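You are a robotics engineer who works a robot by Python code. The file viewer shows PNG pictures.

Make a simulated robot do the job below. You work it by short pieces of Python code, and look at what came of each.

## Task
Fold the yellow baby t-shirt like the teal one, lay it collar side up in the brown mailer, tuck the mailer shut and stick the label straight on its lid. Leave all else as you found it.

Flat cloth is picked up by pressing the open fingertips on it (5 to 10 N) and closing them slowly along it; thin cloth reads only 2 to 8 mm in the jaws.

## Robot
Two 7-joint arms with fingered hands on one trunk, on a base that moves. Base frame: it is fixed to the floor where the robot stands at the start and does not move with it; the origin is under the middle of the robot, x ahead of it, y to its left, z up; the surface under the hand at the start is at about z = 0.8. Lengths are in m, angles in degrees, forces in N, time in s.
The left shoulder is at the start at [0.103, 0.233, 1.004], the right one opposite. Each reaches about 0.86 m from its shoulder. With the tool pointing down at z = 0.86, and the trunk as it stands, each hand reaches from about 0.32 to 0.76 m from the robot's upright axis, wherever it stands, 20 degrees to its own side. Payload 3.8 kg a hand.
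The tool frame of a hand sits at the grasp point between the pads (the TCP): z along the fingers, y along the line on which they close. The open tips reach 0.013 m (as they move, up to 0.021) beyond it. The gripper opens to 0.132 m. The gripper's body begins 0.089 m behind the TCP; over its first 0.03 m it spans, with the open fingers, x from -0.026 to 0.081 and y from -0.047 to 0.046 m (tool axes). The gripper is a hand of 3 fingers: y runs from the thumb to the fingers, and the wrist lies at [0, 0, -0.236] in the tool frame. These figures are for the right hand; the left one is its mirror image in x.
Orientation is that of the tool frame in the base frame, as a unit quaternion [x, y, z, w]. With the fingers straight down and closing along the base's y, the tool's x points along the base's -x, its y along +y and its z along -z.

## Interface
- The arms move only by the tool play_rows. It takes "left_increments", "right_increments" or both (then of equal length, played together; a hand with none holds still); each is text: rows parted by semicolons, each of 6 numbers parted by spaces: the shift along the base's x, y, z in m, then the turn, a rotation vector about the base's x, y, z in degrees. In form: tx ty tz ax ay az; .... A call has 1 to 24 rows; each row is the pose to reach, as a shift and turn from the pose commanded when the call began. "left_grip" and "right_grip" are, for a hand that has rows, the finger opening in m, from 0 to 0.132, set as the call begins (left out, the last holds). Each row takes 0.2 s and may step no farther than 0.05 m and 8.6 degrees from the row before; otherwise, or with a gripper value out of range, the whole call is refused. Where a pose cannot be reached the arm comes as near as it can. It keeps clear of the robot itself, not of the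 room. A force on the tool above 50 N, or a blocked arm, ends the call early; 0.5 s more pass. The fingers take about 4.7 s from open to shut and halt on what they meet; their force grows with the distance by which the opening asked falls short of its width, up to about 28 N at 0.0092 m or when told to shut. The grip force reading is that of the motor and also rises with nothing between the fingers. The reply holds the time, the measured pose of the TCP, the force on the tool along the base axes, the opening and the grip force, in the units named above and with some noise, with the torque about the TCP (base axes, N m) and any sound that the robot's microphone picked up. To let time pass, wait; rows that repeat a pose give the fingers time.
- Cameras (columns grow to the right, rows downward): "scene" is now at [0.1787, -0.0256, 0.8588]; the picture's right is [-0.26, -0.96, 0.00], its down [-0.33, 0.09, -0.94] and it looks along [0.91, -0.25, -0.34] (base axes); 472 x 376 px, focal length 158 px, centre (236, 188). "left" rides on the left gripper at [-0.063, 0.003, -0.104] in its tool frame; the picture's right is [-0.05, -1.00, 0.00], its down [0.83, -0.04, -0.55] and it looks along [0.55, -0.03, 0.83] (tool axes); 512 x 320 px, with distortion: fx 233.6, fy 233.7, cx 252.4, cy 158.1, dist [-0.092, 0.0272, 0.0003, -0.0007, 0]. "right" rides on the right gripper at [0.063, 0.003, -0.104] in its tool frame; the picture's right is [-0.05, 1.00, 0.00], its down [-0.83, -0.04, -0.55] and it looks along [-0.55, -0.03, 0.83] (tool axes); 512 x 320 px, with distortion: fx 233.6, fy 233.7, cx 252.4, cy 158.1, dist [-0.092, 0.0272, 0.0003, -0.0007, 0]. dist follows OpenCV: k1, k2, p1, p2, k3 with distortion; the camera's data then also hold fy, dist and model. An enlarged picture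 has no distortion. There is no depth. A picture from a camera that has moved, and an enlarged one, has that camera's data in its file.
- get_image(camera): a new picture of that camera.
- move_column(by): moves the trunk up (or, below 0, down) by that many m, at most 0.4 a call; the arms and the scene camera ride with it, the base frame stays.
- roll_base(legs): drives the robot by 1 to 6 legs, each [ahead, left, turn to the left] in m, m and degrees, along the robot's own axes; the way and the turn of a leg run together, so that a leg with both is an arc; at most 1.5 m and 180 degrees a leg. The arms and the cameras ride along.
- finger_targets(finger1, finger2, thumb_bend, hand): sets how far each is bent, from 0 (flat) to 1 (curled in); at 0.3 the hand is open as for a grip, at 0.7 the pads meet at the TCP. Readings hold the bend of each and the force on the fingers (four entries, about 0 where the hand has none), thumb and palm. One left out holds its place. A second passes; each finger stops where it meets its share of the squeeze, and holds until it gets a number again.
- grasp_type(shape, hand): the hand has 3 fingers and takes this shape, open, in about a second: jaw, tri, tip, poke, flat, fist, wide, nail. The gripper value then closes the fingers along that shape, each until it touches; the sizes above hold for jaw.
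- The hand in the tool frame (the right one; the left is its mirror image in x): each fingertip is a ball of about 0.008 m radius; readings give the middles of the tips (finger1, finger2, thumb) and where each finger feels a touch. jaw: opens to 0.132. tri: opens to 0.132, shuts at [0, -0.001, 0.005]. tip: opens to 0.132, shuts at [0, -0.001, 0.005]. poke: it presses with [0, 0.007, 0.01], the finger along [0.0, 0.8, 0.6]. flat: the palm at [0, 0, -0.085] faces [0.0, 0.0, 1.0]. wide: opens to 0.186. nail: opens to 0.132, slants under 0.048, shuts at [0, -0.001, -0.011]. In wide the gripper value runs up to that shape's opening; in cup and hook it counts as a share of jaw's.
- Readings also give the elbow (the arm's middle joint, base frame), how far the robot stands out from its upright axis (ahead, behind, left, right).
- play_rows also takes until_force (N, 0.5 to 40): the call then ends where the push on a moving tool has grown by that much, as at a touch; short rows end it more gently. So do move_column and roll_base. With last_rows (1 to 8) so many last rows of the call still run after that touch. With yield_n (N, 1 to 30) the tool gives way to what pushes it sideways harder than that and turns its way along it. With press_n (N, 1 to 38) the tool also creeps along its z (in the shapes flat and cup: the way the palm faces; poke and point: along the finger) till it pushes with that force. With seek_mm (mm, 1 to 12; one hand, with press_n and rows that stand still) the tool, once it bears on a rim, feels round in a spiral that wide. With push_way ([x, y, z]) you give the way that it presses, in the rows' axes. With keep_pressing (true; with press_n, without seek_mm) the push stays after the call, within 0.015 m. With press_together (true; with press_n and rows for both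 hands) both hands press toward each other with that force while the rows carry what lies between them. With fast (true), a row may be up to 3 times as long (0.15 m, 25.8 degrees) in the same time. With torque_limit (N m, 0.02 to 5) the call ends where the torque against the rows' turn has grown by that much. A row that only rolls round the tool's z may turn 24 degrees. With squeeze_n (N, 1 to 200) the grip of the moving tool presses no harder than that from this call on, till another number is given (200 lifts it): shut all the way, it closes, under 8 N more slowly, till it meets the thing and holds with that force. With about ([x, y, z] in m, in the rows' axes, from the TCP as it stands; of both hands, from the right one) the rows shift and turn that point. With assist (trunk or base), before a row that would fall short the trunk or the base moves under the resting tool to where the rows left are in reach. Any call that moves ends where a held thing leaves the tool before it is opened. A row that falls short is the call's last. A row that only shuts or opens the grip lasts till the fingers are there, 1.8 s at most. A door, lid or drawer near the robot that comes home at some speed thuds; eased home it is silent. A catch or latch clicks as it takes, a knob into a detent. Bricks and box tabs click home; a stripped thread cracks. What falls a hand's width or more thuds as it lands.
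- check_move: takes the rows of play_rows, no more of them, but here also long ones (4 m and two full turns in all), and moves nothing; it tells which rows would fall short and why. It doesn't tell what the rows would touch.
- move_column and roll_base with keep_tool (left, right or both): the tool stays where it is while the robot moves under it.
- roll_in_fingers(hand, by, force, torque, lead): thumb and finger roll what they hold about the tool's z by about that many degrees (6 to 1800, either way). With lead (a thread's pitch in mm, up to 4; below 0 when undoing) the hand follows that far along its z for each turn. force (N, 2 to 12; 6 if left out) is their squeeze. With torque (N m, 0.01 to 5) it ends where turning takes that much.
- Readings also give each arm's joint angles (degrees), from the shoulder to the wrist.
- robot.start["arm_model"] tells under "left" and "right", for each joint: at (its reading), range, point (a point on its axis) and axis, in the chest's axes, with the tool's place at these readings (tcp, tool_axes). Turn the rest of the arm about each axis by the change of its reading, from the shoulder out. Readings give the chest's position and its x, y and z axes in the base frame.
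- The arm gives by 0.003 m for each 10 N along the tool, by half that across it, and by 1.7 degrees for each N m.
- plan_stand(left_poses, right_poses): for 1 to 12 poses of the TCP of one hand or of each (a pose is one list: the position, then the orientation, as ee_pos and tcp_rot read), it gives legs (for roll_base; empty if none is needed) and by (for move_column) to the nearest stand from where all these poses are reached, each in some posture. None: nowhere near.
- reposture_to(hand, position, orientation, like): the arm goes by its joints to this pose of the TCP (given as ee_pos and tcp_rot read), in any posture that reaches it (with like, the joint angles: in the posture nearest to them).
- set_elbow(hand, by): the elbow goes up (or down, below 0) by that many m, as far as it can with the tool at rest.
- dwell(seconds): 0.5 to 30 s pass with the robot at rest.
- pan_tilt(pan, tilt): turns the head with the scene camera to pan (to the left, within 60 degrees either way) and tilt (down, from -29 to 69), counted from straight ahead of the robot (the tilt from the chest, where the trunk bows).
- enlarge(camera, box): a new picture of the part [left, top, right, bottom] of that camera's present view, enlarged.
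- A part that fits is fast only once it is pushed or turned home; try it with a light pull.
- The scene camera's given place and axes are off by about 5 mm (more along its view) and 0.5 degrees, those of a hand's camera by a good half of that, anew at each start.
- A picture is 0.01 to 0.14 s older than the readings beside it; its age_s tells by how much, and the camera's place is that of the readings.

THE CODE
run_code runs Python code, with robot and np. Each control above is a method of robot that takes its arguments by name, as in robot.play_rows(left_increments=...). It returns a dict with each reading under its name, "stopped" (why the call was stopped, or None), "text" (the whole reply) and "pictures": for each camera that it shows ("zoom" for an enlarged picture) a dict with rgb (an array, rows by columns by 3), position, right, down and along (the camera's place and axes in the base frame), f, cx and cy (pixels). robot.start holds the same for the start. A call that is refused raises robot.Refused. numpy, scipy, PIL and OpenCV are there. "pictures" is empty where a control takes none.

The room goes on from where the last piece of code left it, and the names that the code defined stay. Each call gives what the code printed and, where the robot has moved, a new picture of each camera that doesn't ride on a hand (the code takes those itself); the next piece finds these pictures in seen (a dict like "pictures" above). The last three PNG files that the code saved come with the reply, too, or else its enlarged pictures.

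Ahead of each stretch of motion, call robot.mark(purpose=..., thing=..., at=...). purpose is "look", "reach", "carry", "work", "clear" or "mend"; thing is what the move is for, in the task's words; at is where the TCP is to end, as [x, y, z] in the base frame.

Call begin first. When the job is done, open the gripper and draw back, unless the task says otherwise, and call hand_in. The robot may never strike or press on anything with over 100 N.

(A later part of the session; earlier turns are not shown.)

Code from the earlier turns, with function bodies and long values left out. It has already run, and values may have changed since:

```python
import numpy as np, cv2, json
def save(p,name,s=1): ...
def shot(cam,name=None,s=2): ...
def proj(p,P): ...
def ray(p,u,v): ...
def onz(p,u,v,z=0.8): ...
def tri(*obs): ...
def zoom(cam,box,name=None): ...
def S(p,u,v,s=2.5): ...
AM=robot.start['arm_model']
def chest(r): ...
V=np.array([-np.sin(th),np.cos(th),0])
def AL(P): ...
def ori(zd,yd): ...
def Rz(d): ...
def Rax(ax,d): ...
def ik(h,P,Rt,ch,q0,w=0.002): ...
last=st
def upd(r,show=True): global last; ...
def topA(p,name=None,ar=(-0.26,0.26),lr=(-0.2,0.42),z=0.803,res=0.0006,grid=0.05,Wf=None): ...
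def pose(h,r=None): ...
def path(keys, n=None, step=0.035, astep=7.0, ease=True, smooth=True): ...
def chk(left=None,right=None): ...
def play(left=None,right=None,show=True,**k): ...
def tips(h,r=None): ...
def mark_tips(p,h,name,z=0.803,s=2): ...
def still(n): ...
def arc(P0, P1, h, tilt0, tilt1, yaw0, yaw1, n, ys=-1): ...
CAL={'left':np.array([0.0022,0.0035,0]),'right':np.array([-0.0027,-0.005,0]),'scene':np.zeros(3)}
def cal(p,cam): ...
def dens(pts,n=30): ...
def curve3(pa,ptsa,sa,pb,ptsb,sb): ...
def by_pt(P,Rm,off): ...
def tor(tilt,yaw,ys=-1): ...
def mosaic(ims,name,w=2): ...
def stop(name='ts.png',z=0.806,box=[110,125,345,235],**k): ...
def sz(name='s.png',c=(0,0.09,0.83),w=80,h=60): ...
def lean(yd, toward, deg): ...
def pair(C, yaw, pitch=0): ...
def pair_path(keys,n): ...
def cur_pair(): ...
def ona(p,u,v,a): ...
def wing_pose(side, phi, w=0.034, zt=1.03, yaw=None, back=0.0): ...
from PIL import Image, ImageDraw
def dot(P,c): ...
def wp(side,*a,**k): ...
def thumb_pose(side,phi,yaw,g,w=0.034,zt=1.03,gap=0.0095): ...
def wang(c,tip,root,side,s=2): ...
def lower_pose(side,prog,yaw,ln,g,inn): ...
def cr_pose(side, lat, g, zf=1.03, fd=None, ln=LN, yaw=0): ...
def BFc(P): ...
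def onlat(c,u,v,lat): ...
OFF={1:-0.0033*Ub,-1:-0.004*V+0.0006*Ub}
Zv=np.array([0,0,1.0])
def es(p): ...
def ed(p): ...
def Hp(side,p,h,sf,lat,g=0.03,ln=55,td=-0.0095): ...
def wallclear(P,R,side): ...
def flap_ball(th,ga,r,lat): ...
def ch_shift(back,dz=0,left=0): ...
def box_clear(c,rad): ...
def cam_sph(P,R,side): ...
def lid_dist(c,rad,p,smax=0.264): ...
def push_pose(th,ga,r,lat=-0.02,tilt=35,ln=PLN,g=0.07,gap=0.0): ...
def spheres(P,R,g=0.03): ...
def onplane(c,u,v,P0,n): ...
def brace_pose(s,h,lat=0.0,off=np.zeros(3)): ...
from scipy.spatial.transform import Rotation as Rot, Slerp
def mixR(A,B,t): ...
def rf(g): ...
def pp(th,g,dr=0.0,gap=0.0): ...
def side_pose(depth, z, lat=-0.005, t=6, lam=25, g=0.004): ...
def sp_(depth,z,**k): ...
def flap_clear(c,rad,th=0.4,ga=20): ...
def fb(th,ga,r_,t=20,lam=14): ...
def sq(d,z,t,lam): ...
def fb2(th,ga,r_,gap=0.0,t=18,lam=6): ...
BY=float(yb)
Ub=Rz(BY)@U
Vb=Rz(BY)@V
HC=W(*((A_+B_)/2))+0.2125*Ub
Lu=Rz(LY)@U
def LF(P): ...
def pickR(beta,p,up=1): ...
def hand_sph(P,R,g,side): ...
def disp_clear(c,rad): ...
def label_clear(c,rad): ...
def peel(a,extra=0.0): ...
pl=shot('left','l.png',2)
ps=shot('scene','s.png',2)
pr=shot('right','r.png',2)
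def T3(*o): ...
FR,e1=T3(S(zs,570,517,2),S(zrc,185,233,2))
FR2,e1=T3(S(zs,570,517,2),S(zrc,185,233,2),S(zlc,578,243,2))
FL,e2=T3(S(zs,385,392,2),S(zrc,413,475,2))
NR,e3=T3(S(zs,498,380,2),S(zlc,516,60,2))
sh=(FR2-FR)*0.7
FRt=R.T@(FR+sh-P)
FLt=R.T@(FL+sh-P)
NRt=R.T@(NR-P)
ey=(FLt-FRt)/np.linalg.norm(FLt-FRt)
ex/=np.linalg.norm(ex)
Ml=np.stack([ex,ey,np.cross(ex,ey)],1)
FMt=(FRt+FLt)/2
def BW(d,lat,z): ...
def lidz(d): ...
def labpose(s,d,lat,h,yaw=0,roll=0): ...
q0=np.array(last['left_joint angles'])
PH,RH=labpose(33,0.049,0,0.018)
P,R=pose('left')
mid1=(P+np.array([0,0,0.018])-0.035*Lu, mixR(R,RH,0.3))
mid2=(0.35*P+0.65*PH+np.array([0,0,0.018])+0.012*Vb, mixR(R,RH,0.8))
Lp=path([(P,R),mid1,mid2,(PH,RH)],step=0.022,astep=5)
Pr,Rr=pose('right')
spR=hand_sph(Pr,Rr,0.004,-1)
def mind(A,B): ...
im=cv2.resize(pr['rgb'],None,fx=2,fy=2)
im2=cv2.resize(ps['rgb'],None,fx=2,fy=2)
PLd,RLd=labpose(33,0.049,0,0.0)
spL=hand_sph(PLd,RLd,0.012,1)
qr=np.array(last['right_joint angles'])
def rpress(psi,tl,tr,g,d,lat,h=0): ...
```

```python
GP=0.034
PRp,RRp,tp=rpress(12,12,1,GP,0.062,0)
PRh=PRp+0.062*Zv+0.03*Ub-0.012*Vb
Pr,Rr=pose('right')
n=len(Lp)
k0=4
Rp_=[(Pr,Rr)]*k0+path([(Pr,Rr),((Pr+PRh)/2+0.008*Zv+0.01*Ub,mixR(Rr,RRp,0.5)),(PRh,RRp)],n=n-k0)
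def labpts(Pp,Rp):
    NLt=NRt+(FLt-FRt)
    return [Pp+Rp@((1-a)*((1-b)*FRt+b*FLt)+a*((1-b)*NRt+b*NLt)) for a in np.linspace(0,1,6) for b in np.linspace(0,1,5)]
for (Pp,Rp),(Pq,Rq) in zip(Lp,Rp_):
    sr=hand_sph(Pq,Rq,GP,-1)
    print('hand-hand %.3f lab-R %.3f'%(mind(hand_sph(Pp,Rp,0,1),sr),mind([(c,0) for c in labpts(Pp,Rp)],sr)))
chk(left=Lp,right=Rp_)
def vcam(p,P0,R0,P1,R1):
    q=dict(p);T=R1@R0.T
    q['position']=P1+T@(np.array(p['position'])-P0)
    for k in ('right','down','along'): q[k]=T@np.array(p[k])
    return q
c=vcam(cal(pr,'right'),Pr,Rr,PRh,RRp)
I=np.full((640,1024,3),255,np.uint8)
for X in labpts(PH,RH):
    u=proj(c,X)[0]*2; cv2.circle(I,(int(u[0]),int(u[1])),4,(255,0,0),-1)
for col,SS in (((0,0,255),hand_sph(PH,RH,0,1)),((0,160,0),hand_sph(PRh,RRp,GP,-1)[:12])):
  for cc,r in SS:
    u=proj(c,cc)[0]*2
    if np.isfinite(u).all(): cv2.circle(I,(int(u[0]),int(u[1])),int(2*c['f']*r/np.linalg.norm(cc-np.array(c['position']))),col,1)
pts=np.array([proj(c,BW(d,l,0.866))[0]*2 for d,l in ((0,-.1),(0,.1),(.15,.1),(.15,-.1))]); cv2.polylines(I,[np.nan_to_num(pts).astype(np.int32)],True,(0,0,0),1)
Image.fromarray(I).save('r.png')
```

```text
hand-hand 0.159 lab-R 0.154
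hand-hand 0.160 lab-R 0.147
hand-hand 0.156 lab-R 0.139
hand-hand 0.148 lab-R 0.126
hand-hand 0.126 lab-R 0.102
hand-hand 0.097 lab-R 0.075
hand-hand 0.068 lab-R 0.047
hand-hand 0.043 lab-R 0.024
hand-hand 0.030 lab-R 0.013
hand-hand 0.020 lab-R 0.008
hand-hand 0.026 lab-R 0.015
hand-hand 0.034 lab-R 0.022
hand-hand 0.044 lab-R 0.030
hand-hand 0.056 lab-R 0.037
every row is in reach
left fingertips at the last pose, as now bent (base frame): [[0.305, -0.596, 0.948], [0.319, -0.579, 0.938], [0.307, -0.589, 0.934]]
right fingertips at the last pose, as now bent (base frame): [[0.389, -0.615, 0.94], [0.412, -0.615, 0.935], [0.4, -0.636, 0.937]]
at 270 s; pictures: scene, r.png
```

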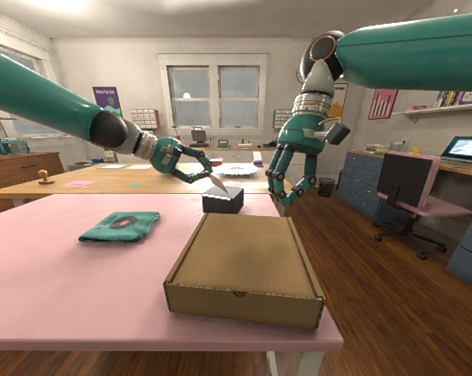

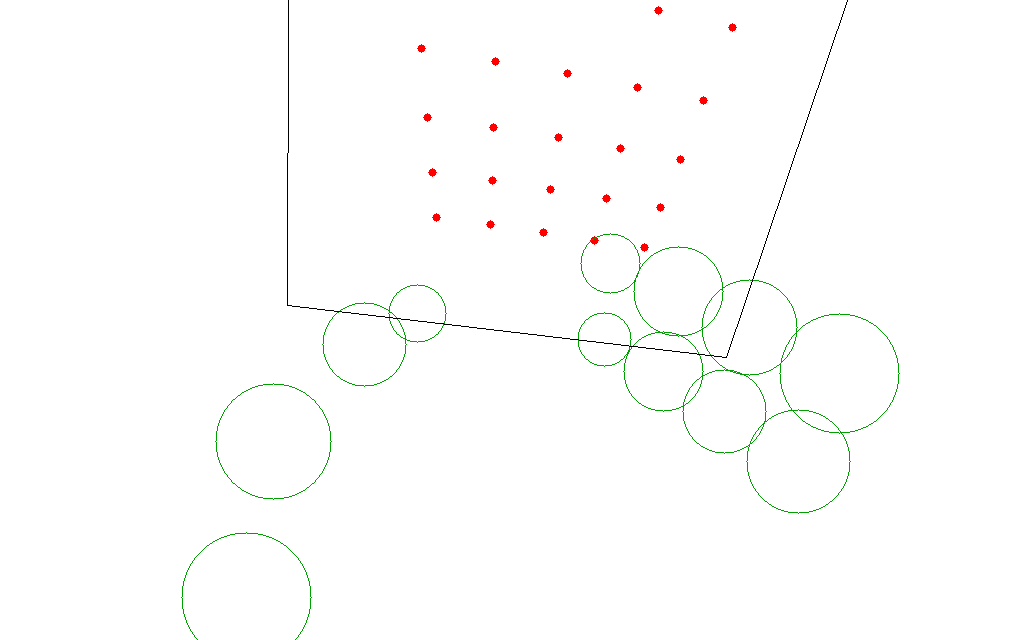

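```python
PH,RH=labpose(33,0.049,0,0.022)
P,R=pose('left')
mid1=(P+np.array([0,0,0.018])-0.035*Lu, mixR(R,RH,0.3))
mid2=(0.35*P+0.65*PH+np.array([0,0,0.018])+0.012*Vb, mixR(R,RH,0.8))
Lp=path([(P,R),mid1,mid2,(PH,RH)],n=14); Lp=Lp+[Lp[-1]]
PRh=PRp+0.062*Zv+0.036*Ub-0.012*Vb
k0=8
Rp_=[(Pr,Rr)]*k0+path([(Pr,Rr),((Pr+PRh)/2+0.008*Zv+0.012*Ub,mixR(Rr,RRp,0.5)),(PRh,RRp)],n=len(Lp)-k0)
a=min(mind(hand_sph(Pp,Rp,0,1),hand_sph(Pq,Rq,GP,-1)) for (Pp,Rp),(Pq,Rq) in zip(Lp,Rp_))
b=min(mind([(c,0) for c in labpts(Pp,Rp)],hand_sph(Pq,Rq,GP,-1)) for (Pp,Rp),(Pq,Rq) in zip(Lp,Rp_))
print(a,b)
t=chk(left=Lp,right=Rp_)
if 'every row' in t and a>0.025 and b>0.015:
    robot.mark(purpose='carry',thing='label',at=PH.tolist())
    r=play(left=Lp,right=Rp_,right_grip=GP)
    pl=shot('left','l.png',2); pr=shot('right','r.png',2); ps=shot('scene','s.png',2)
```

```text
0.03181871273141974 0.0165941948233601
every row is in reach
left fingertips at the last pose, as now bent (base frame): [[0.305, -0.596, 0.952], [0.319, -0.579, 0.942], [0.307, -0.589, 0.938]]
right fingertips at the last pose, as now bent (base frame): [[0.394, -0.616, 0.94], [0.418, -0.617, 0.935], [0.406, -0.637, 0.937]]
t 274.0 stopped: None | base [-0.1278, -0.5154, -7.9] chest [-0.1415, -0.5134, 1.1803]
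  left [0.3063, -0.5859, 0.9425] AL [-0.1727 -0.4646  0.9425] F [1.0, 2.8, 0.9] w 0.0 gf 8.5 ff [2.8, 3.7, 0.1, 0.0, 7.1, 0.1] q [30, 36, -57, 128, -27, -49, 84]
  right [0.4068, -0.6268, 0.9416] AL [-0.0676 -0.4915  0.9416] F [0.1, 0.2, -0.7] w 0.0348 gf 0.1 ff [0.1, 0.1, 0.0, 0.1, 0.0, 0.1] q [91, 20, -62, 45, 88, -100, -53]
  > left joints allow a turn about the tool's z of: [350.0, -150.0]
  > right joints allow a turn about the tool's z of: [220.0, -110.0]
at 274 s; pictures: scene, l.png, r.png, s.png
```

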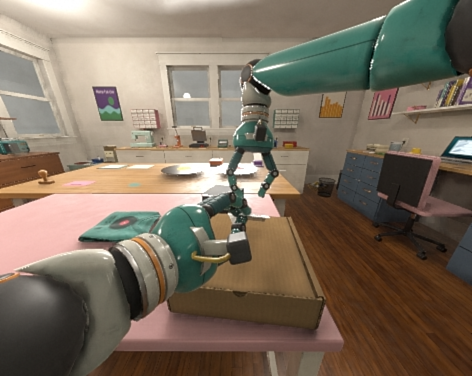

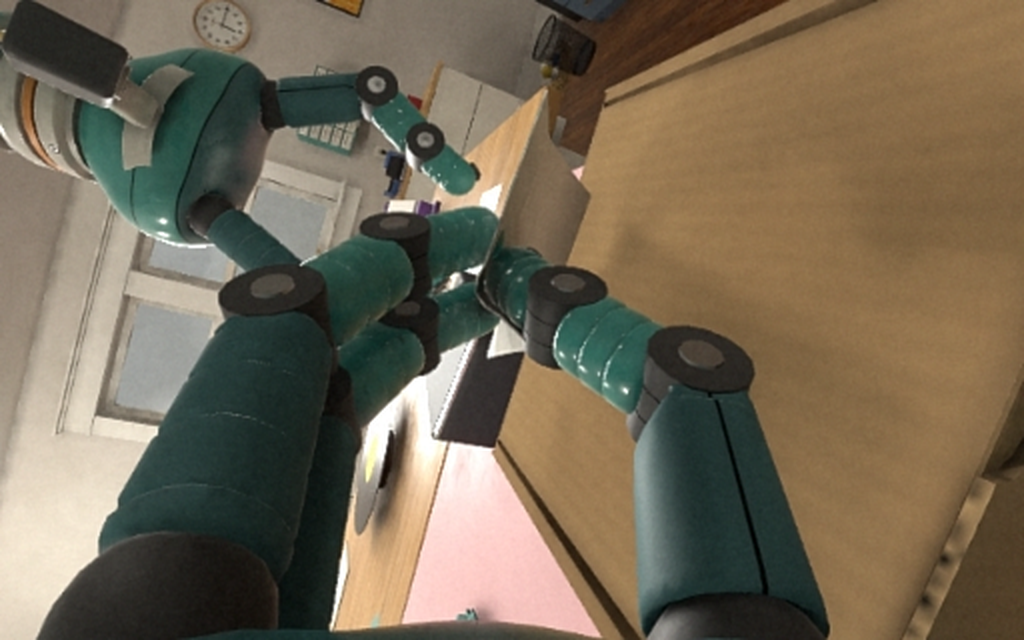

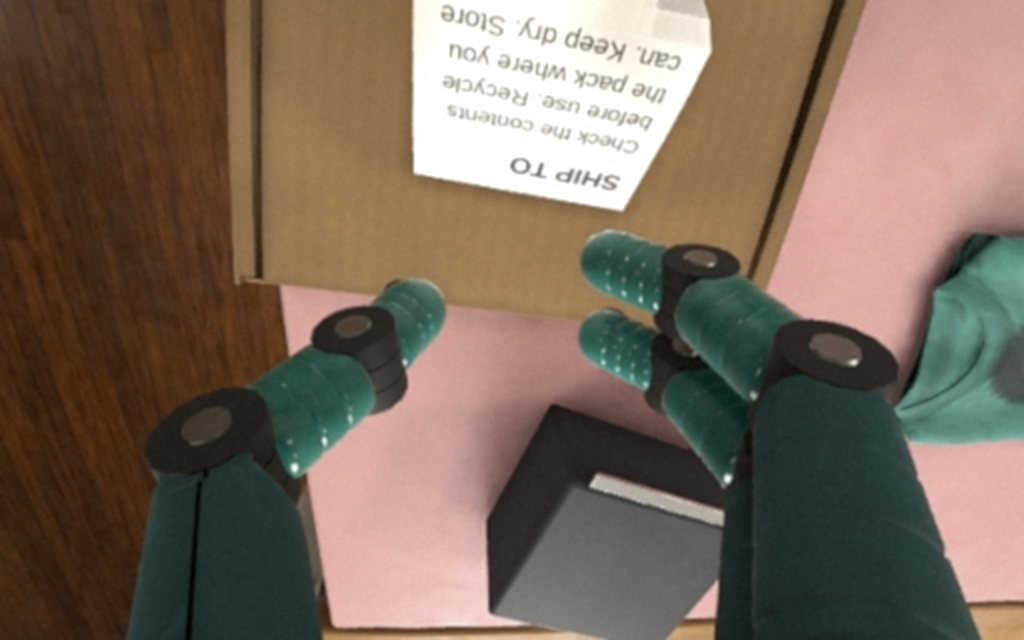

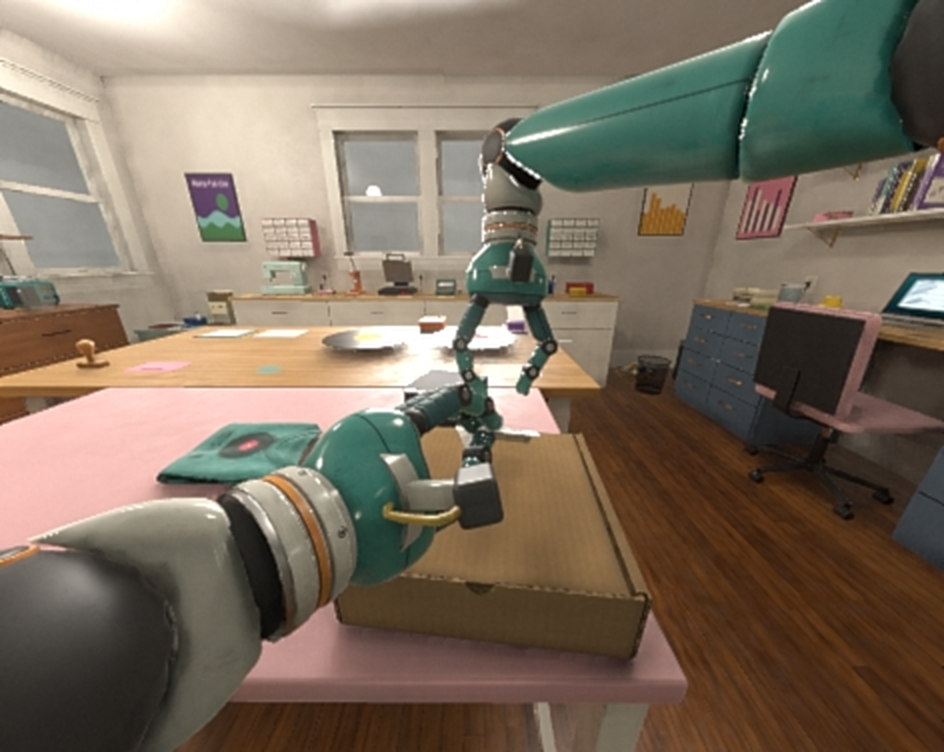

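```python
zr=zoom('right',[100,0,440,180]); save(zr,'r.png',2)
zl=zoom('left',[220,30,340,200]); save(zl,'l.png',2)
zs=zoom('scene',[215,190,295,240]); save(zs,'s.png',2)
```

```text
at 274 s; pictures: r.png, l.png, s.png
```

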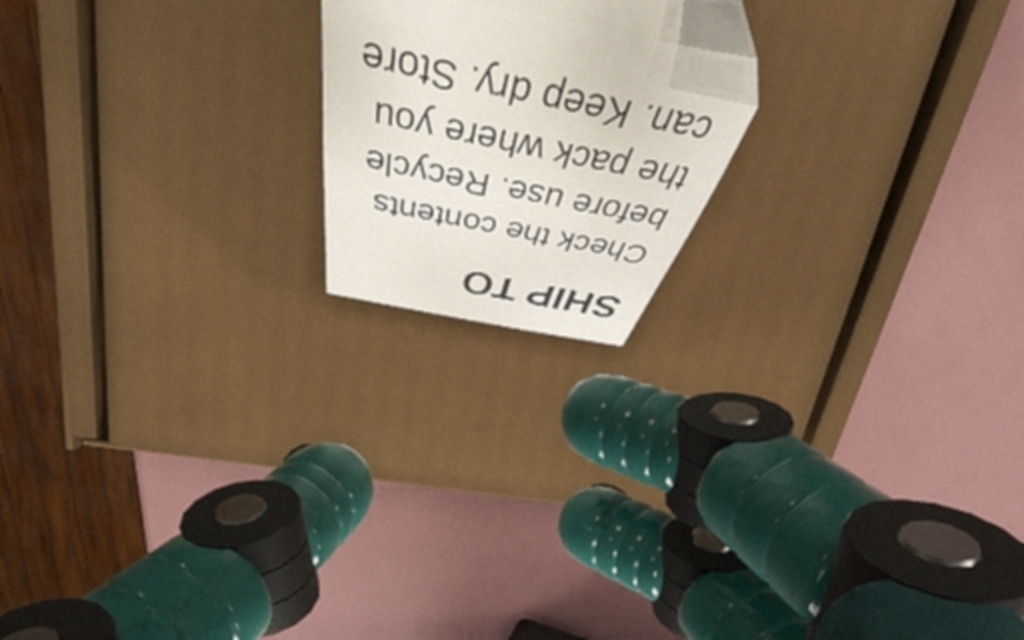

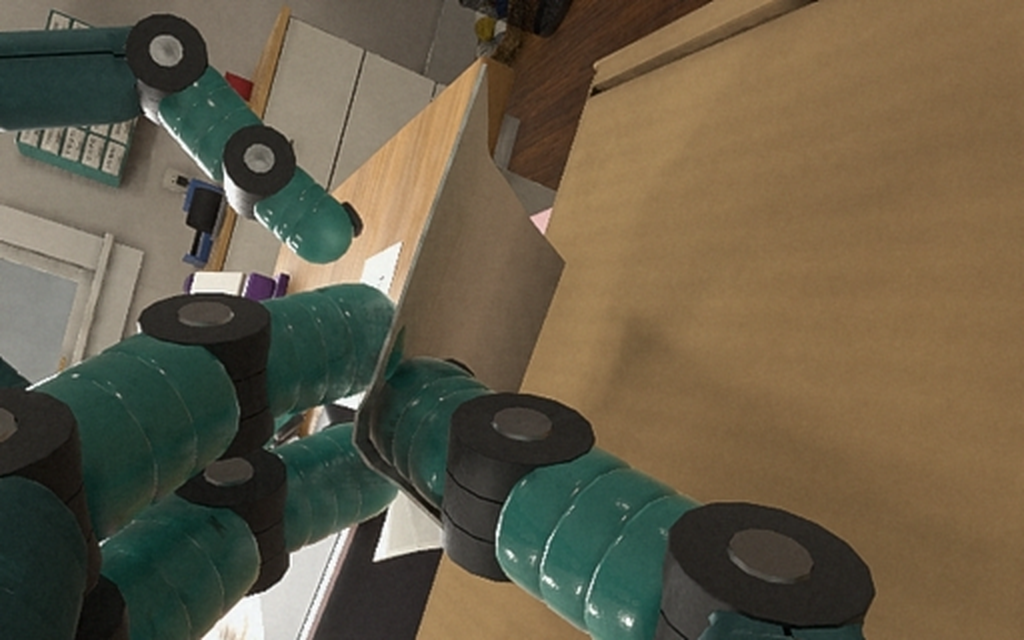

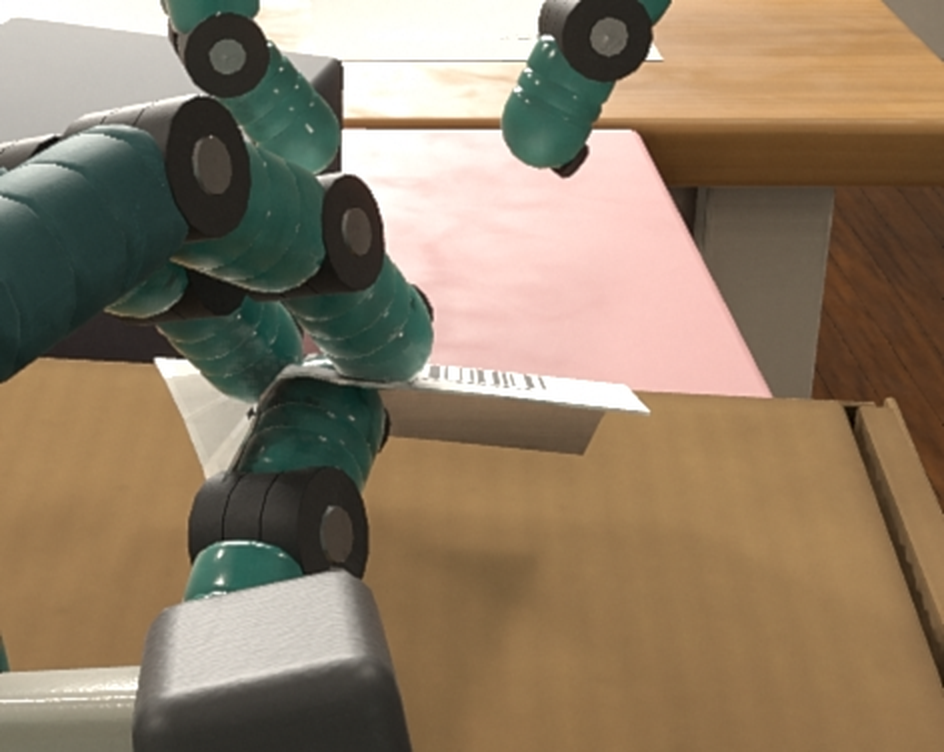

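```python
zlc=cal(zl,'left'); zrc=cal(zr,'right')
FR,e=tri(S(zrc,327,293,2),S(zlc,564,262,2),S(zs,584,455,2)); print('FR',BFc(FR),e)
for pair in ((S(zrc,327,293,2),S(zlc,564,262,2)),(S(zrc,327,293,2),S(zs,584,455,2))):
    X,e=tri(*pair); print(BFc(X),e)
# lid edges as seen by the right camera
def bz(c,u,v,z): return BFc(onz(*S(c,u,v,2),z))
print('lid right edge',bz(zrc,107,440,0.867),bz(zrc,97,2,0.865))
print('lid left edge',bz(zrc,808,452,0.867),bz(zrc,952,5,0.865))
print('hinge',bz(zrc,107,443,0.867),bz(zrc,555,502,0.867))
print('hinge left cam',bz(zlc,594,96,0.867),bz(zlc,418,636,0.867))
print('hinge scene',bz(zs,845,402,0.867),bz(zs,2,358,0.867))
# far edge: plane from right camera and plane from scene / left camera
def pln(c,a,b):
    o,d1=ray(*S(c,*a,2)); o,d2=ray(*S(c,*b,2)); n=np.cross(d1,d2); return n/np.linalg.norm(n)
nr=pln(zrc,(327,293),(623,346)); ns=pln(zs,(584,455),(392,436)); nl=pln(zlc,(564,262),(520,390))
hr=pln(zrc,(107,443),(555,502)); hs=pln(zs,(845,402),(2,358)); hl=pln(zlc,(594,96),(418,636))
def dirn(a,b):
    d=np.cross(a,b); d/=np.linalg.norm(d); d*=np.sign(d@Vb); return d,np.degrees(np.arctan2(-d@Ub,d@Vb)),np.degrees(np.arcsin(d[2]))
print('edge r/s',dirn(nr,ns)[1:],'r/l',dirn(nr,nl)[1:]); print('hinge r/s',dirn(hr,hs)[1:],'r/l',dirn(hr,hl)[1:])
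# direction of the text lines from their vanishing point
nt=pln(zrc,(363,68),(705,140)); print('text',dirn(nr,nt)[1:])
o,d=ray(*S(zrc,623,346,2)); de=dirn(nr,nl)[0]
X,e=tri(S(zrc,327,293,2),S(zlc,564,262,2))
t=np.linalg.lstsq(np.stack([d,-de],1),X-o,rcond=None)[0]; print('FL',BFc(X+de*t[1]),t[1])
NR,e=tri(S(zlc,484,62,2),S(zs,649,412,2)); print('NR',BFc(NR),e)
K,e=tri(S(zlc,374,561,2),S(zs,155,358,2),S(zrc,758,105,2)); print('kink left',BFc(K),e)
print('TCP',BFc(pose('left')[0]))
```

```text
FR [ 0.0575 -0.0449  0.8842] [0.0036, 0.0014, 0.0028]
[ 0.0573 -0.0461  0.8851] [0.0023, 0.0023]
[ 0.0575 -0.0456  0.8831] [0.0031, 0.0031]
lid right edge [ 0.0059 -0.11    0.867 ] [ 0.1129 -0.1085  0.865 ]
lid left edge [0.0302 0.0988 0.867 ] [0.146  0.0953 0.865 ]
hinge [ 0.005 -0.11   0.867] [0.0037 0.0239 0.867 ]
hinge left cam [ 0.0033 -0.1051  0.867 ] [0.0004 0.0749 0.867 ]
hinge scene [ 0.0041 -0.1029  0.867 ] [0.0048 0.0845 0.867 ]
edge r/s (np.float64(-1.3697599133783813), np.float64(1.9124587925854675)) r/l (np.float64(-1.5117277480175164), np.float64(0.5640907878084763))
hinge r/s (np.float64(-0.7751946229668363), np.float64(-0.5621366968999163)) r/l (np.float64(-0.48749408875773514), np.float64(0.1972723387943847))
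text (np.float64(-1.417305120782888), np.float64(1.461051469967567))
FL [0.0554 0.0273 0.8858] 0.0734249531767947
NR [ 0.1534 -0.0413  0.9488] [0.0003, 0.0003]
kink left [0.1043 0.0307 0.9252] [0.0009, 0.0021, 0.0026]
TCP [0.1383 0.0026 0.9425]
at 274 s; pictures: none, as the robot has not moved
```

```python
P,R=pose('left')
FM=BW(0.0565,-0.0088,0.885)
T=Rz(1.0)@Rax(Ub,-1.2)
FMn=FM+0.004*Vb+0.004*Ub; FMn[2]=lidz(0.05)-0.0005
PL1=FMn+T@(P-FM); RL1=T@R
print(BFc(PL1), 'thumb clear %.4f'%min(box_clear(c,r) for c,r in hand_sph(PL1,RL1,0.0,1)))
PRp,RRp,tp=rpress(12,15,1.5,GP,0.0615,-0.0065); print(np.round(tp,4))
Pr,Rr=pose('right')
PR1=PRp+0.032*Zv+0.016*Ub
Lq=path([(P,R),(PL1,RL1)],n=5); Rq=path([(Pr,Rr),(PR1,RRp)],n=5)
print(mind(hand_sph(PL1,RL1,0,1),hand_sph(PRp,RRp,GP,-1)))
t=chk(left=Lq,right=Rq)
if 'every row' in t:
    robot.mark(purpose='carry',thing='label',at=PL1.tolist())
    r=play(left=Lq,right=Rq)
    zr=zoom('right',[80,0,460,220]); save(zr,'r.png',2)
    zl=zoom('left',[220,30,400,230]); save(zl,'l.png',2)
    zs=zoom('scene',[215,195,295,255]); save(zs,'s.png',2)
```

```text
[0.1345 0.0064 0.9225] thumb clear 0.0103
[[ 0.0621 -0.0327  0.8735]
 [ 0.0609  0.0197  0.8736]
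 [ 0.0836  0.0147  0.8795]]
0.03071277995374661
every row is in reach
left fingertips at the last pose, as now bent (base frame): [[0.309, -0.593, 0.932], [0.323, -0.576, 0.922], [0.312, -0.586, 0.918]]
right fingertips at the last pose, as now bent (base frame): [[0.378, -0.591, 0.912], [0.401, -0.592, 0.906], [0.387, -0.642, 0.906]]
t 275.4 stopped: None | base [-0.1278, -0.5155, -7.9] chest [-0.1416, -0.5137, 1.1803]
  left [0.3111, -0.583, 0.9226] AL [-0.1684 -0.4611  0.9226] F [0.9, 2.5, 0.7] w 0.0 gf 8.5 ff [3.4, 3.7, 0.0, 0.0, 7.2, 0.0] q [28, 35, -56, 124, -32, -45, 88]
  right [0.3893, -0.6173, 0.9108] AL [-0.0862 -0.4845  0.9108] F [0.0, 0.7, -0.4] w 0.0348 gf 0.1 ff [0.0, 0.1, 0.1, 0.0, 0.1, 0.0] q [87, 20, -62, 47, 87, -99, -51]
  > left joints allow a turn about the tool's z of: [350.0, -160.0]
  > right joints allow a turn about the tool's z of: [220.0, -120.0]
at 275 s; pictures: scene, r.png, l.png, s.png
```

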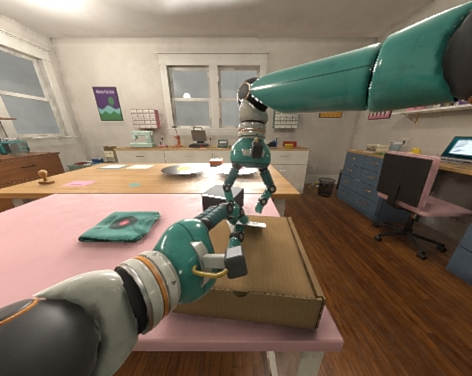

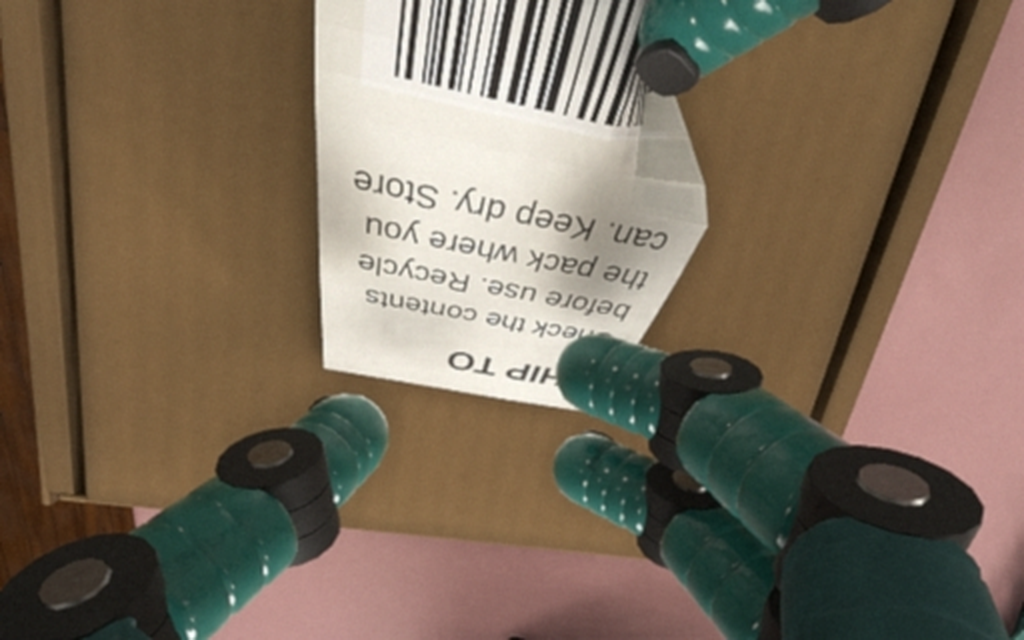

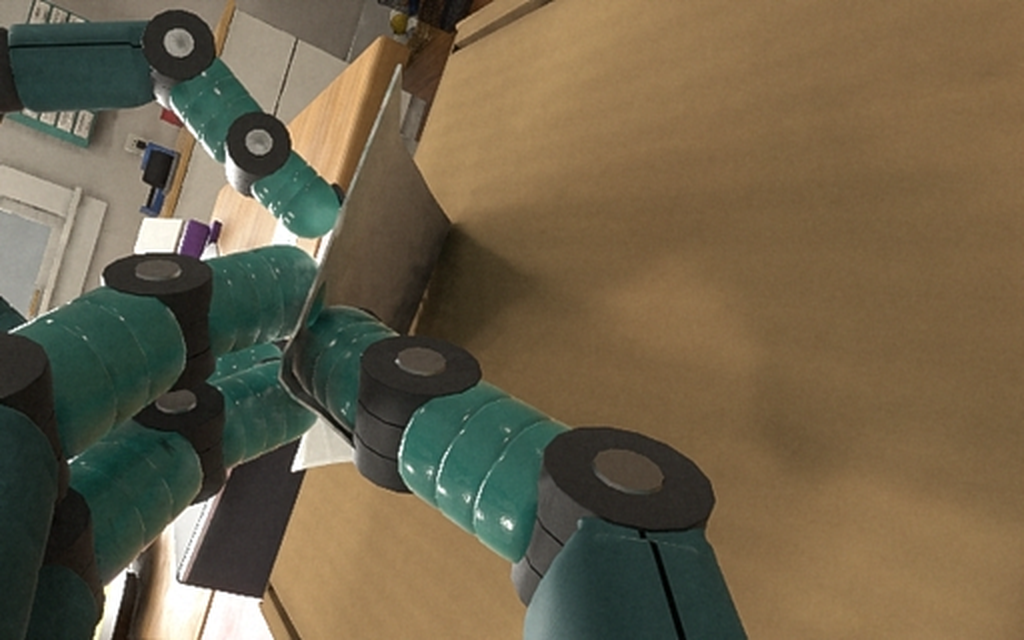

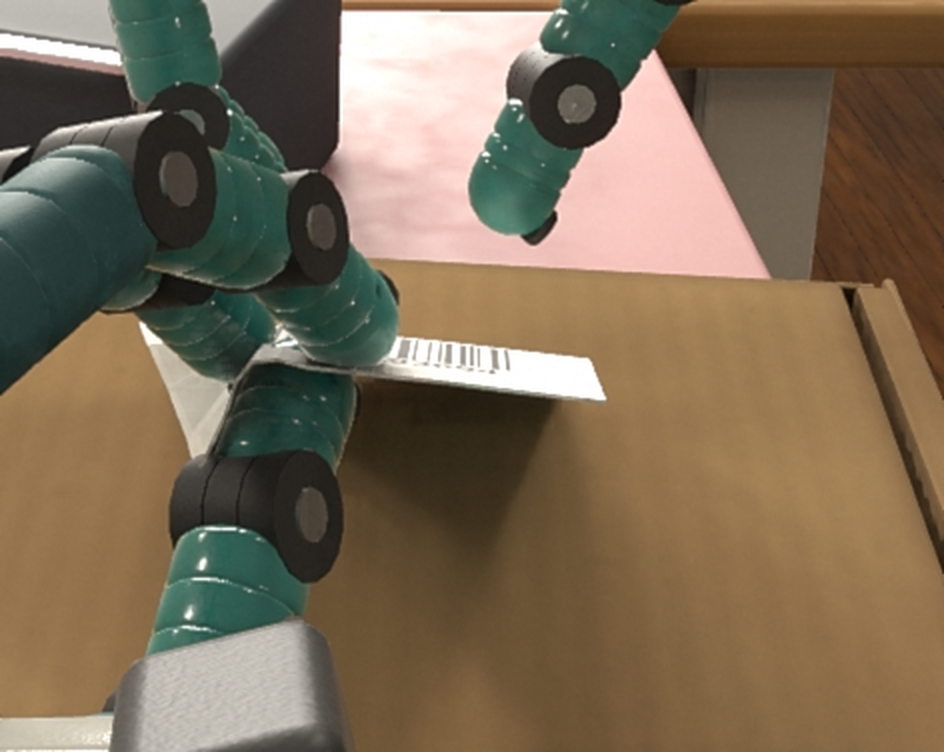

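```python
zlc=cal(zl,'left'); zrc=cal(zr,'right')
def ang(a,b): return np.degrees(np.arctan2(b[0]-a[0],b[1]-a[1]))
a=bz(zrc,324,368,0.867); b=bz(zrc,572,410,0.867); print('far edge',a,b,ang(a,b))
h0=bz(zrc,85,499,0.867); h1=bz(zrc,635,556,0.867); print('hinge',h0,h1,ang(h0,h1))
print('right edge',bz(zrc,85,495,0.867),bz(zrc,62,2,0.864))
print('left edge',bz(zrc,811,418,0.867),bz(zrc,951,2,0.864))
print('FR left cam',bz(zlc,451,226,0.866),bz(zlc,405,335,0.866))
X,e=tri(S(zrc,324,368,2),S(zlc,451,226,2)); print(BFc(X),e)
I=topA(zrc,'r.png',(-0.17,0.02),(-0.13,0.13),0.867,0.0003,0.02,(HC*np.array([1,1,0]),Ub,Vb))
```

```text
far edge [ 0.0513 -0.0457  0.867 ] [0.0485 0.0244 0.867 ] -2.263925856063969
hinge [ 0.0042 -0.11    0.867 ] [0.0041 0.0546 0.867 ] -0.04295038201374974
right edge [ 0.0054 -0.1099  0.867 ] [ 0.1258 -0.1092  0.864 ]
left edge [0.0554 0.0957 0.867 ] [0.1603 0.0956 0.864 ]
FR left cam [ 0.047  -0.0404  0.866 ] [ 0.0417 -0.0047  0.866 ]
[ 0.0511 -0.0426  0.868 ] [0.003, 0.003]
at 275 s; pictures: r.png
```

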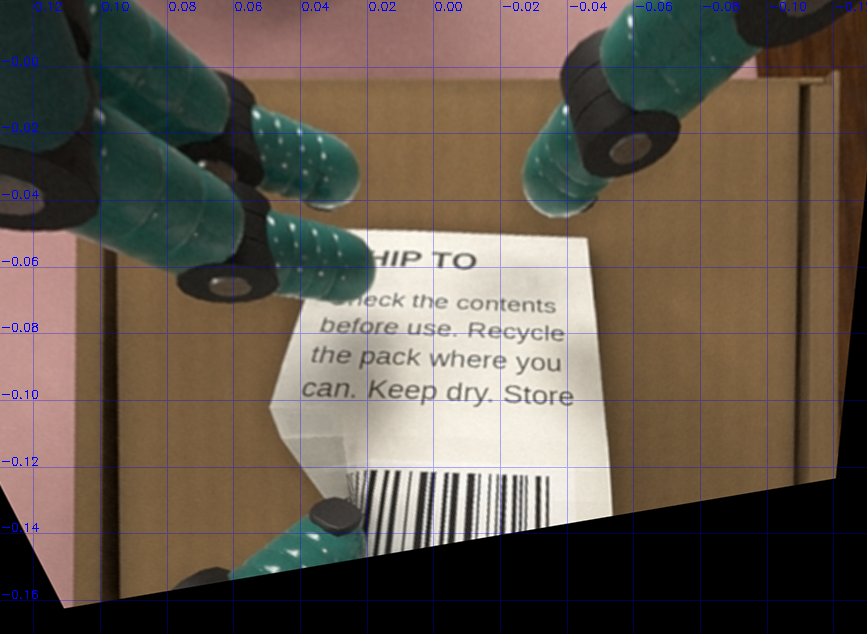

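```python
P,R=pose('left'); Pr,Rr=pose('right')
piv=BW(0.047,-0.040,0.866)
T=Rz(1.5)@Rax(Ub,-0.8)
PL2=piv+T@(P-piv); RL2=T@R
PL3=PL2-0.003*Zv+0.002*Ub
print(BFc(PL2),BFc(PL3),'thumb clear %.4f'%min(box_clear(c,r) for c,r in hand_sph(PL3,RL2,0.008,1)))
PRp,RRp,tp=rpress(12,15,1.5,GP,0.0605,-0.0065)
Rq=path([(Pr,Rr),(PRp+0.02*Zv+0.006*Ub,RRp),(PRp+0.003*Zv,RRp)],n=6)
Lq=path([(P,R),(PL2,RL2)],n=2)+[(PL2,RL2)]+path([(PL2,RL2),(PL3,RL2)],n=3)
robot.mark(purpose='work',thing='label',at=PRp.tolist())
r=play(left=Lq,right=Rq)
if r['stopped'] is None:
    r=upd(robot.play_rows(right_increments=still(4),press_n=5,push_way=[0,0,-1],keep_pressing=True))
print(BFc(pose('right')[0]),BFc(PRp))
zr=zoom('right',[60,0,480,260]); save(zr,'r.png',2)
zl=zoom('left',[220,30,400,230]); save(zl,'l.png',2)
zs=zoom('scene',[215,195,295,255]); save(zs,'s.png',2)
```

```text
[0.1356 0.005  0.9219] [0.1336 0.005  0.9189] thumb clear 0.0046
t 276.9 stopped: None | base [-0.1278, -0.5155, -7.9] chest [-0.141, -0.5139, 1.1799]
  left [0.3114, -0.5848, 0.9191] AL [-0.1678 -0.4629  0.9191] F [0.9, 2.5, 0.6] w 0.0 gf 8.0 ff [3.4, 3.7, 0.1, 0.0, 7.2, 0.1] q [27, 33, -56, 123, -34, -46, 88]
  right [0.3754, -0.6127, 0.8834] AL [-0.1006 -0.4818  0.8834] F [-0.1, 0.6, -0.4] w 0.0348 gf 0.1 ff [0.0, 0.0, 0.1, 0.1, 0.1, 0.0] q [85, 21, -64, 52, 89, -96, -49]
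  > left joints allow a turn about the tool's z of: [350.0, -150.0]
  > right joints allow a turn about the tool's z of: [220.0, -120.0]
t 278.1 stopped: None | base [-0.1278, -0.5155, -7.9] chest [-0.1416, -0.5137, 1.1801]
  left [0.3112, -0.5848, 0.9185] AL [-0.168  -0.4629  0.9185] F [1.6, 2.0, -0.6] w 0.0 gf 8.6 ff [3.2, 3.3, 0.0, 0.0, 7.6, 0.0] q [27, 33, -56, 123, -34, -46, 88]
  right [0.3756, -0.613, 0.8812] AL [-0.1004 -0.4821  0.8812] F [-0.9, 0.0, 6.8] w 0.0345 gf 0.0 ff [0.0, 0.1, 0.0, 0.0, 7.0, 0.1] q [84, 20, -64, 52, 88, -96, -49]
  > right joints allow a turn about the tool's z of: [220.0, -120.0]
[ 0.0645 -0.007   0.8812] [ 0.0651 -0.0074  0.8794]
at 278 s; pictures: scene, r.png, l.png, s.png
```

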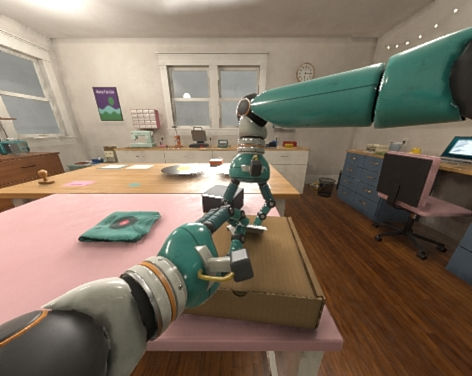

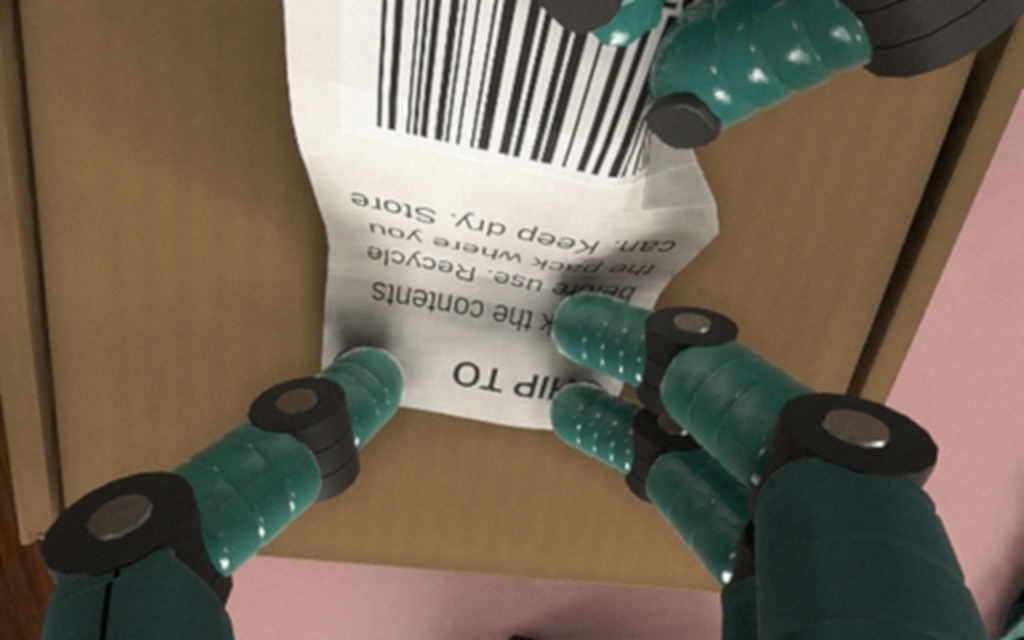

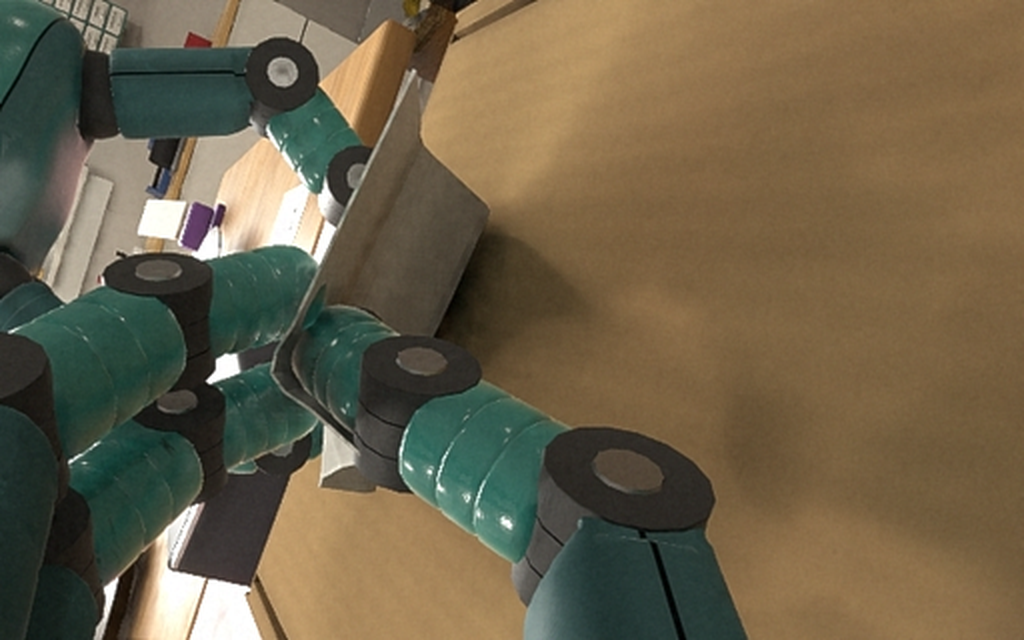

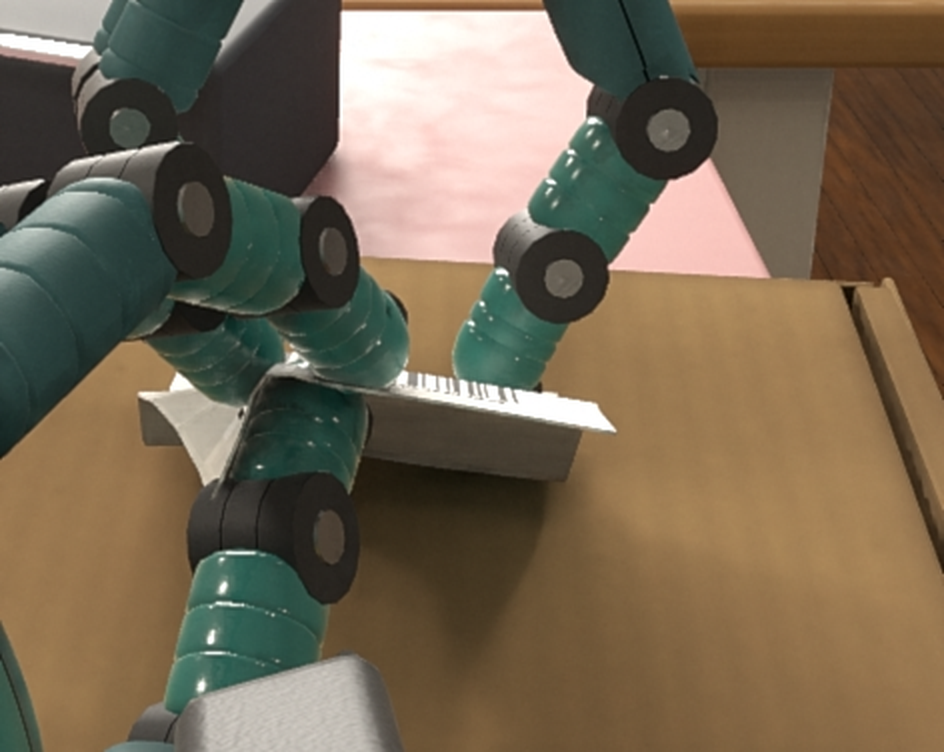

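```python
zrc=cal(zr,'right')
WB=(HC*np.array([1,1,0]),Ub,Vb)
I=topA(zrc,'r.png',(-0.14,0.02),(-0.125,0.115),0.868,0.00025,0.02,WB)
a=bz(zrc,401,406,0.868); b=bz(zrc,552,430,0.868); print('far edge',a,b,ang(a,b))
print([BFc(x) for x in tips('right')])
print(last['text'])
```

```text
far edge [ 0.0536 -0.0243  0.868 ] [0.0517 0.0162 0.868 ] -2.69195353785804
[array([0.0825, 0.0151, 0.8819]), array([0.0591, 0.0198, 0.8754]), array([ 0.0606, -0.0316,  0.8759])]
t: 278.1
left_ee_pos: [0.3112, -0.5848, 0.9185]
left_tcp_rot: [0.599, 0.454, 0.169, 0.637]
left_contact_force: [1.6, 2.0, -0.6]
left_mean force: [1.46, 2.2, -0.21]
left_moment: [0.04, 0.13, -0.42]
left_grip_width: 0.0
left_grip_force: 8.6
left_shape: jaw
left_bend: [0.71, 0.71, 0.7]
left_finger forces: [3.2, 3.3, 0.0, 0.0, 7.6, 0.0]
left_fingertips: [[-0.0115, 0.0066, 0.0041], [0.0123, 0.0053, 0.0049], [-0.0002, -0.0058, 0.0043]]
left_touch: [[-0.0101, -0.0001, 0.002], [0.0068, 0.0015, 0.0071], [-0.0005, -0.0003, 0.005]]
left_joint angles: [26.6, 33.1, -56.1, 123.0, -33.9, -45.8, 88.1]
left_elbow: [0.0581, -0.1518, 0.914]
right_ee_pos: [0.3756, -0.613, 0.8812]
right_tcp_rot: [0.018, 0.991, 0.041, -0.125]
right_contact_force: [-0.9, 0.0, 6.8]
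right_mean force: [-0.44, 0.1, 4.29]
right_still pressing with: 5
right_moment: [-0.29, 0.04, 0.01]
right_grip_width: 0.0345
right_grip_force: 0.0
right_shape: jaw
right_bend: [0.6, 0.6, 0.6]
right_finger forces: [0.0, 0.1, 0.0, 0.0, 7.0, 0.1]
right_fingertips: [[0.0126, 0.0252, 0.0045], [-0.0122, 0.0247, 0.0048], [0.0001, -0.0252, 0.0035]]
right_touch: [-, -, [-0.0047, -0.0279, 0.014]]
right_joint angles: [84.5, 20.5, -64.1, 51.6, 88.3, -96.2, -49.1]
right_elbow: [0.1831, -0.7951, 1.1258]
right joints allow a turn about the tool's z of: [220.0, -120.0]
trunk travel left (down, up): [-0.477, 0.004]
robot x, y, heading: [-0.1278, -0.5155, -7.9]
stands out: [0.63, 0.28, 0.46, 0.32]
chest position: [-0.1416, -0.5137, 1.1801]
chest axes: [[0.9805, -0.1341, -0.1436], [0.1355, 0.9908, 0.0001], [0.1423, -0.0195, 0.9896]]
head pan, tilt: [0.0, 20.1]
at 278 s; pictures: r.png
```

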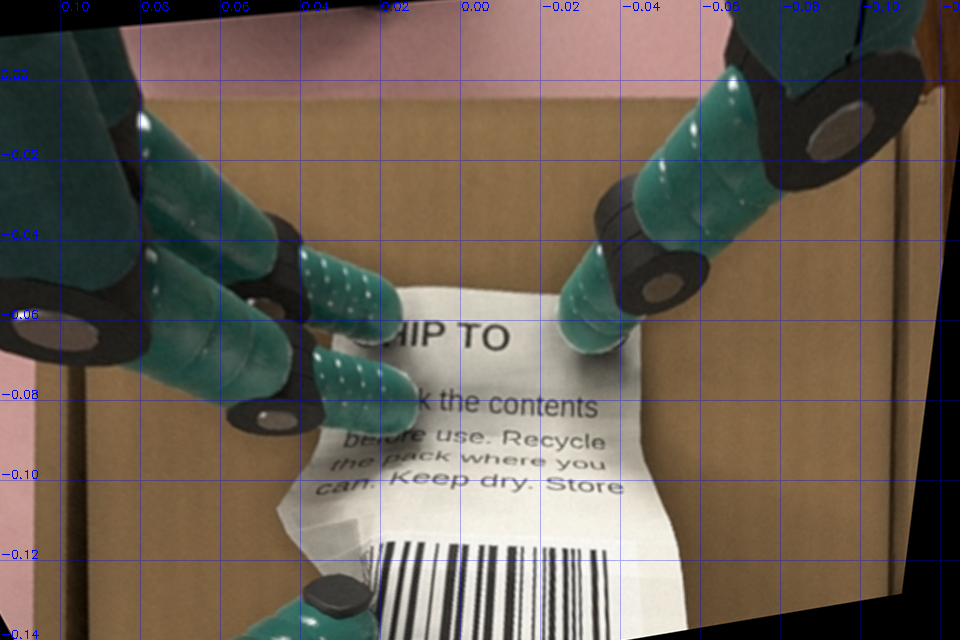

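```python
P,R=pose('left'); ql=np.array(last['left_joint angles'])
def Rright(psi,tl,tr): return Rax(Vb,tl)@Rax(Ub,tr)@Rz(BY+psi)@ori(-Zv,V)
sweep=[]
for d in np.linspace(0.05,0.16,8):
    Rw=Rright(12,4,-3); f2=Rw@np.array([-0.012,GP/2+0.008,0.005])
    sweep+=hand_sph(BW(d,0.033,0.874)-f2,Rw,GP,-1)
SC=np.array([c for c,r in sweep]); SR=np.array([r for c,r in sweep])
def holdpose(az,p,roll,d,lat,g=0.012):
    dr=Rz(az)@Ub; z=dr*np.cos(np.radians(p))-Zv*np.sin(np.radians(p)); y=dr*np.sin(np.radians(p))+Zv*np.cos(np.radians(p))
    Rw=Rax(z,-roll)@ori(z,y)
    sp=hand_sph(np.zeros(3),Rw,g,1); i=int(np.argmin([c[2]-r for c,r in sp])); c,r=sp[i]
    return BW(d,lat,lidz(d)+r)-c,Rw,i
res=[]
for az in (-45,-60,-75):
  for p in (35,45,55):
    for roll in (30,45,60,75,90):
      for d in (0.17,0.19):
        Pw,Rw,i=holdpose(az,p,roll,d,0.09)
        sp=hand_sph(Pw,Rw,0.012,1)
        cl=min((np.linalg.norm(SC-c,axis=1)-SR-r).min() for c,r in sp)
        rot=np.degrees(Rot.from_matrix(Rw@R.T).magnitude())
        if cl>0.012: res.append((round(rot),az,p,roll,d,i,round(cl,3),round(-Rw[2,0],2)))
for x in sorted(res)[:25]: print(x)
```

```text
(45, -45, 35, 60, 0.17, 9, np.float64(0.014), np.float64(0.71))
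(45, -45, 35, 60, 0.19, 9, np.float64(0.014), np.float64(0.71))
(50, -45, 45, 60, 0.17, 8, np.float64(0.015), np.float64(0.61))
(50, -45, 45, 60, 0.19, 8, np.float64(0.015), np.float64(0.61))
(56, -45, 55, 60, 0.17, 8, np.float64(0.012), np.float64(0.5))
(56, -45, 55, 60, 0.19, 8, np.float64(0.013), np.float64(0.5))
(68, -45, 35, 90, 0.19, 0, np.float64(0.013), np.float64(0.82))
at 278 s; pictures: none, as the robot has not moved
```

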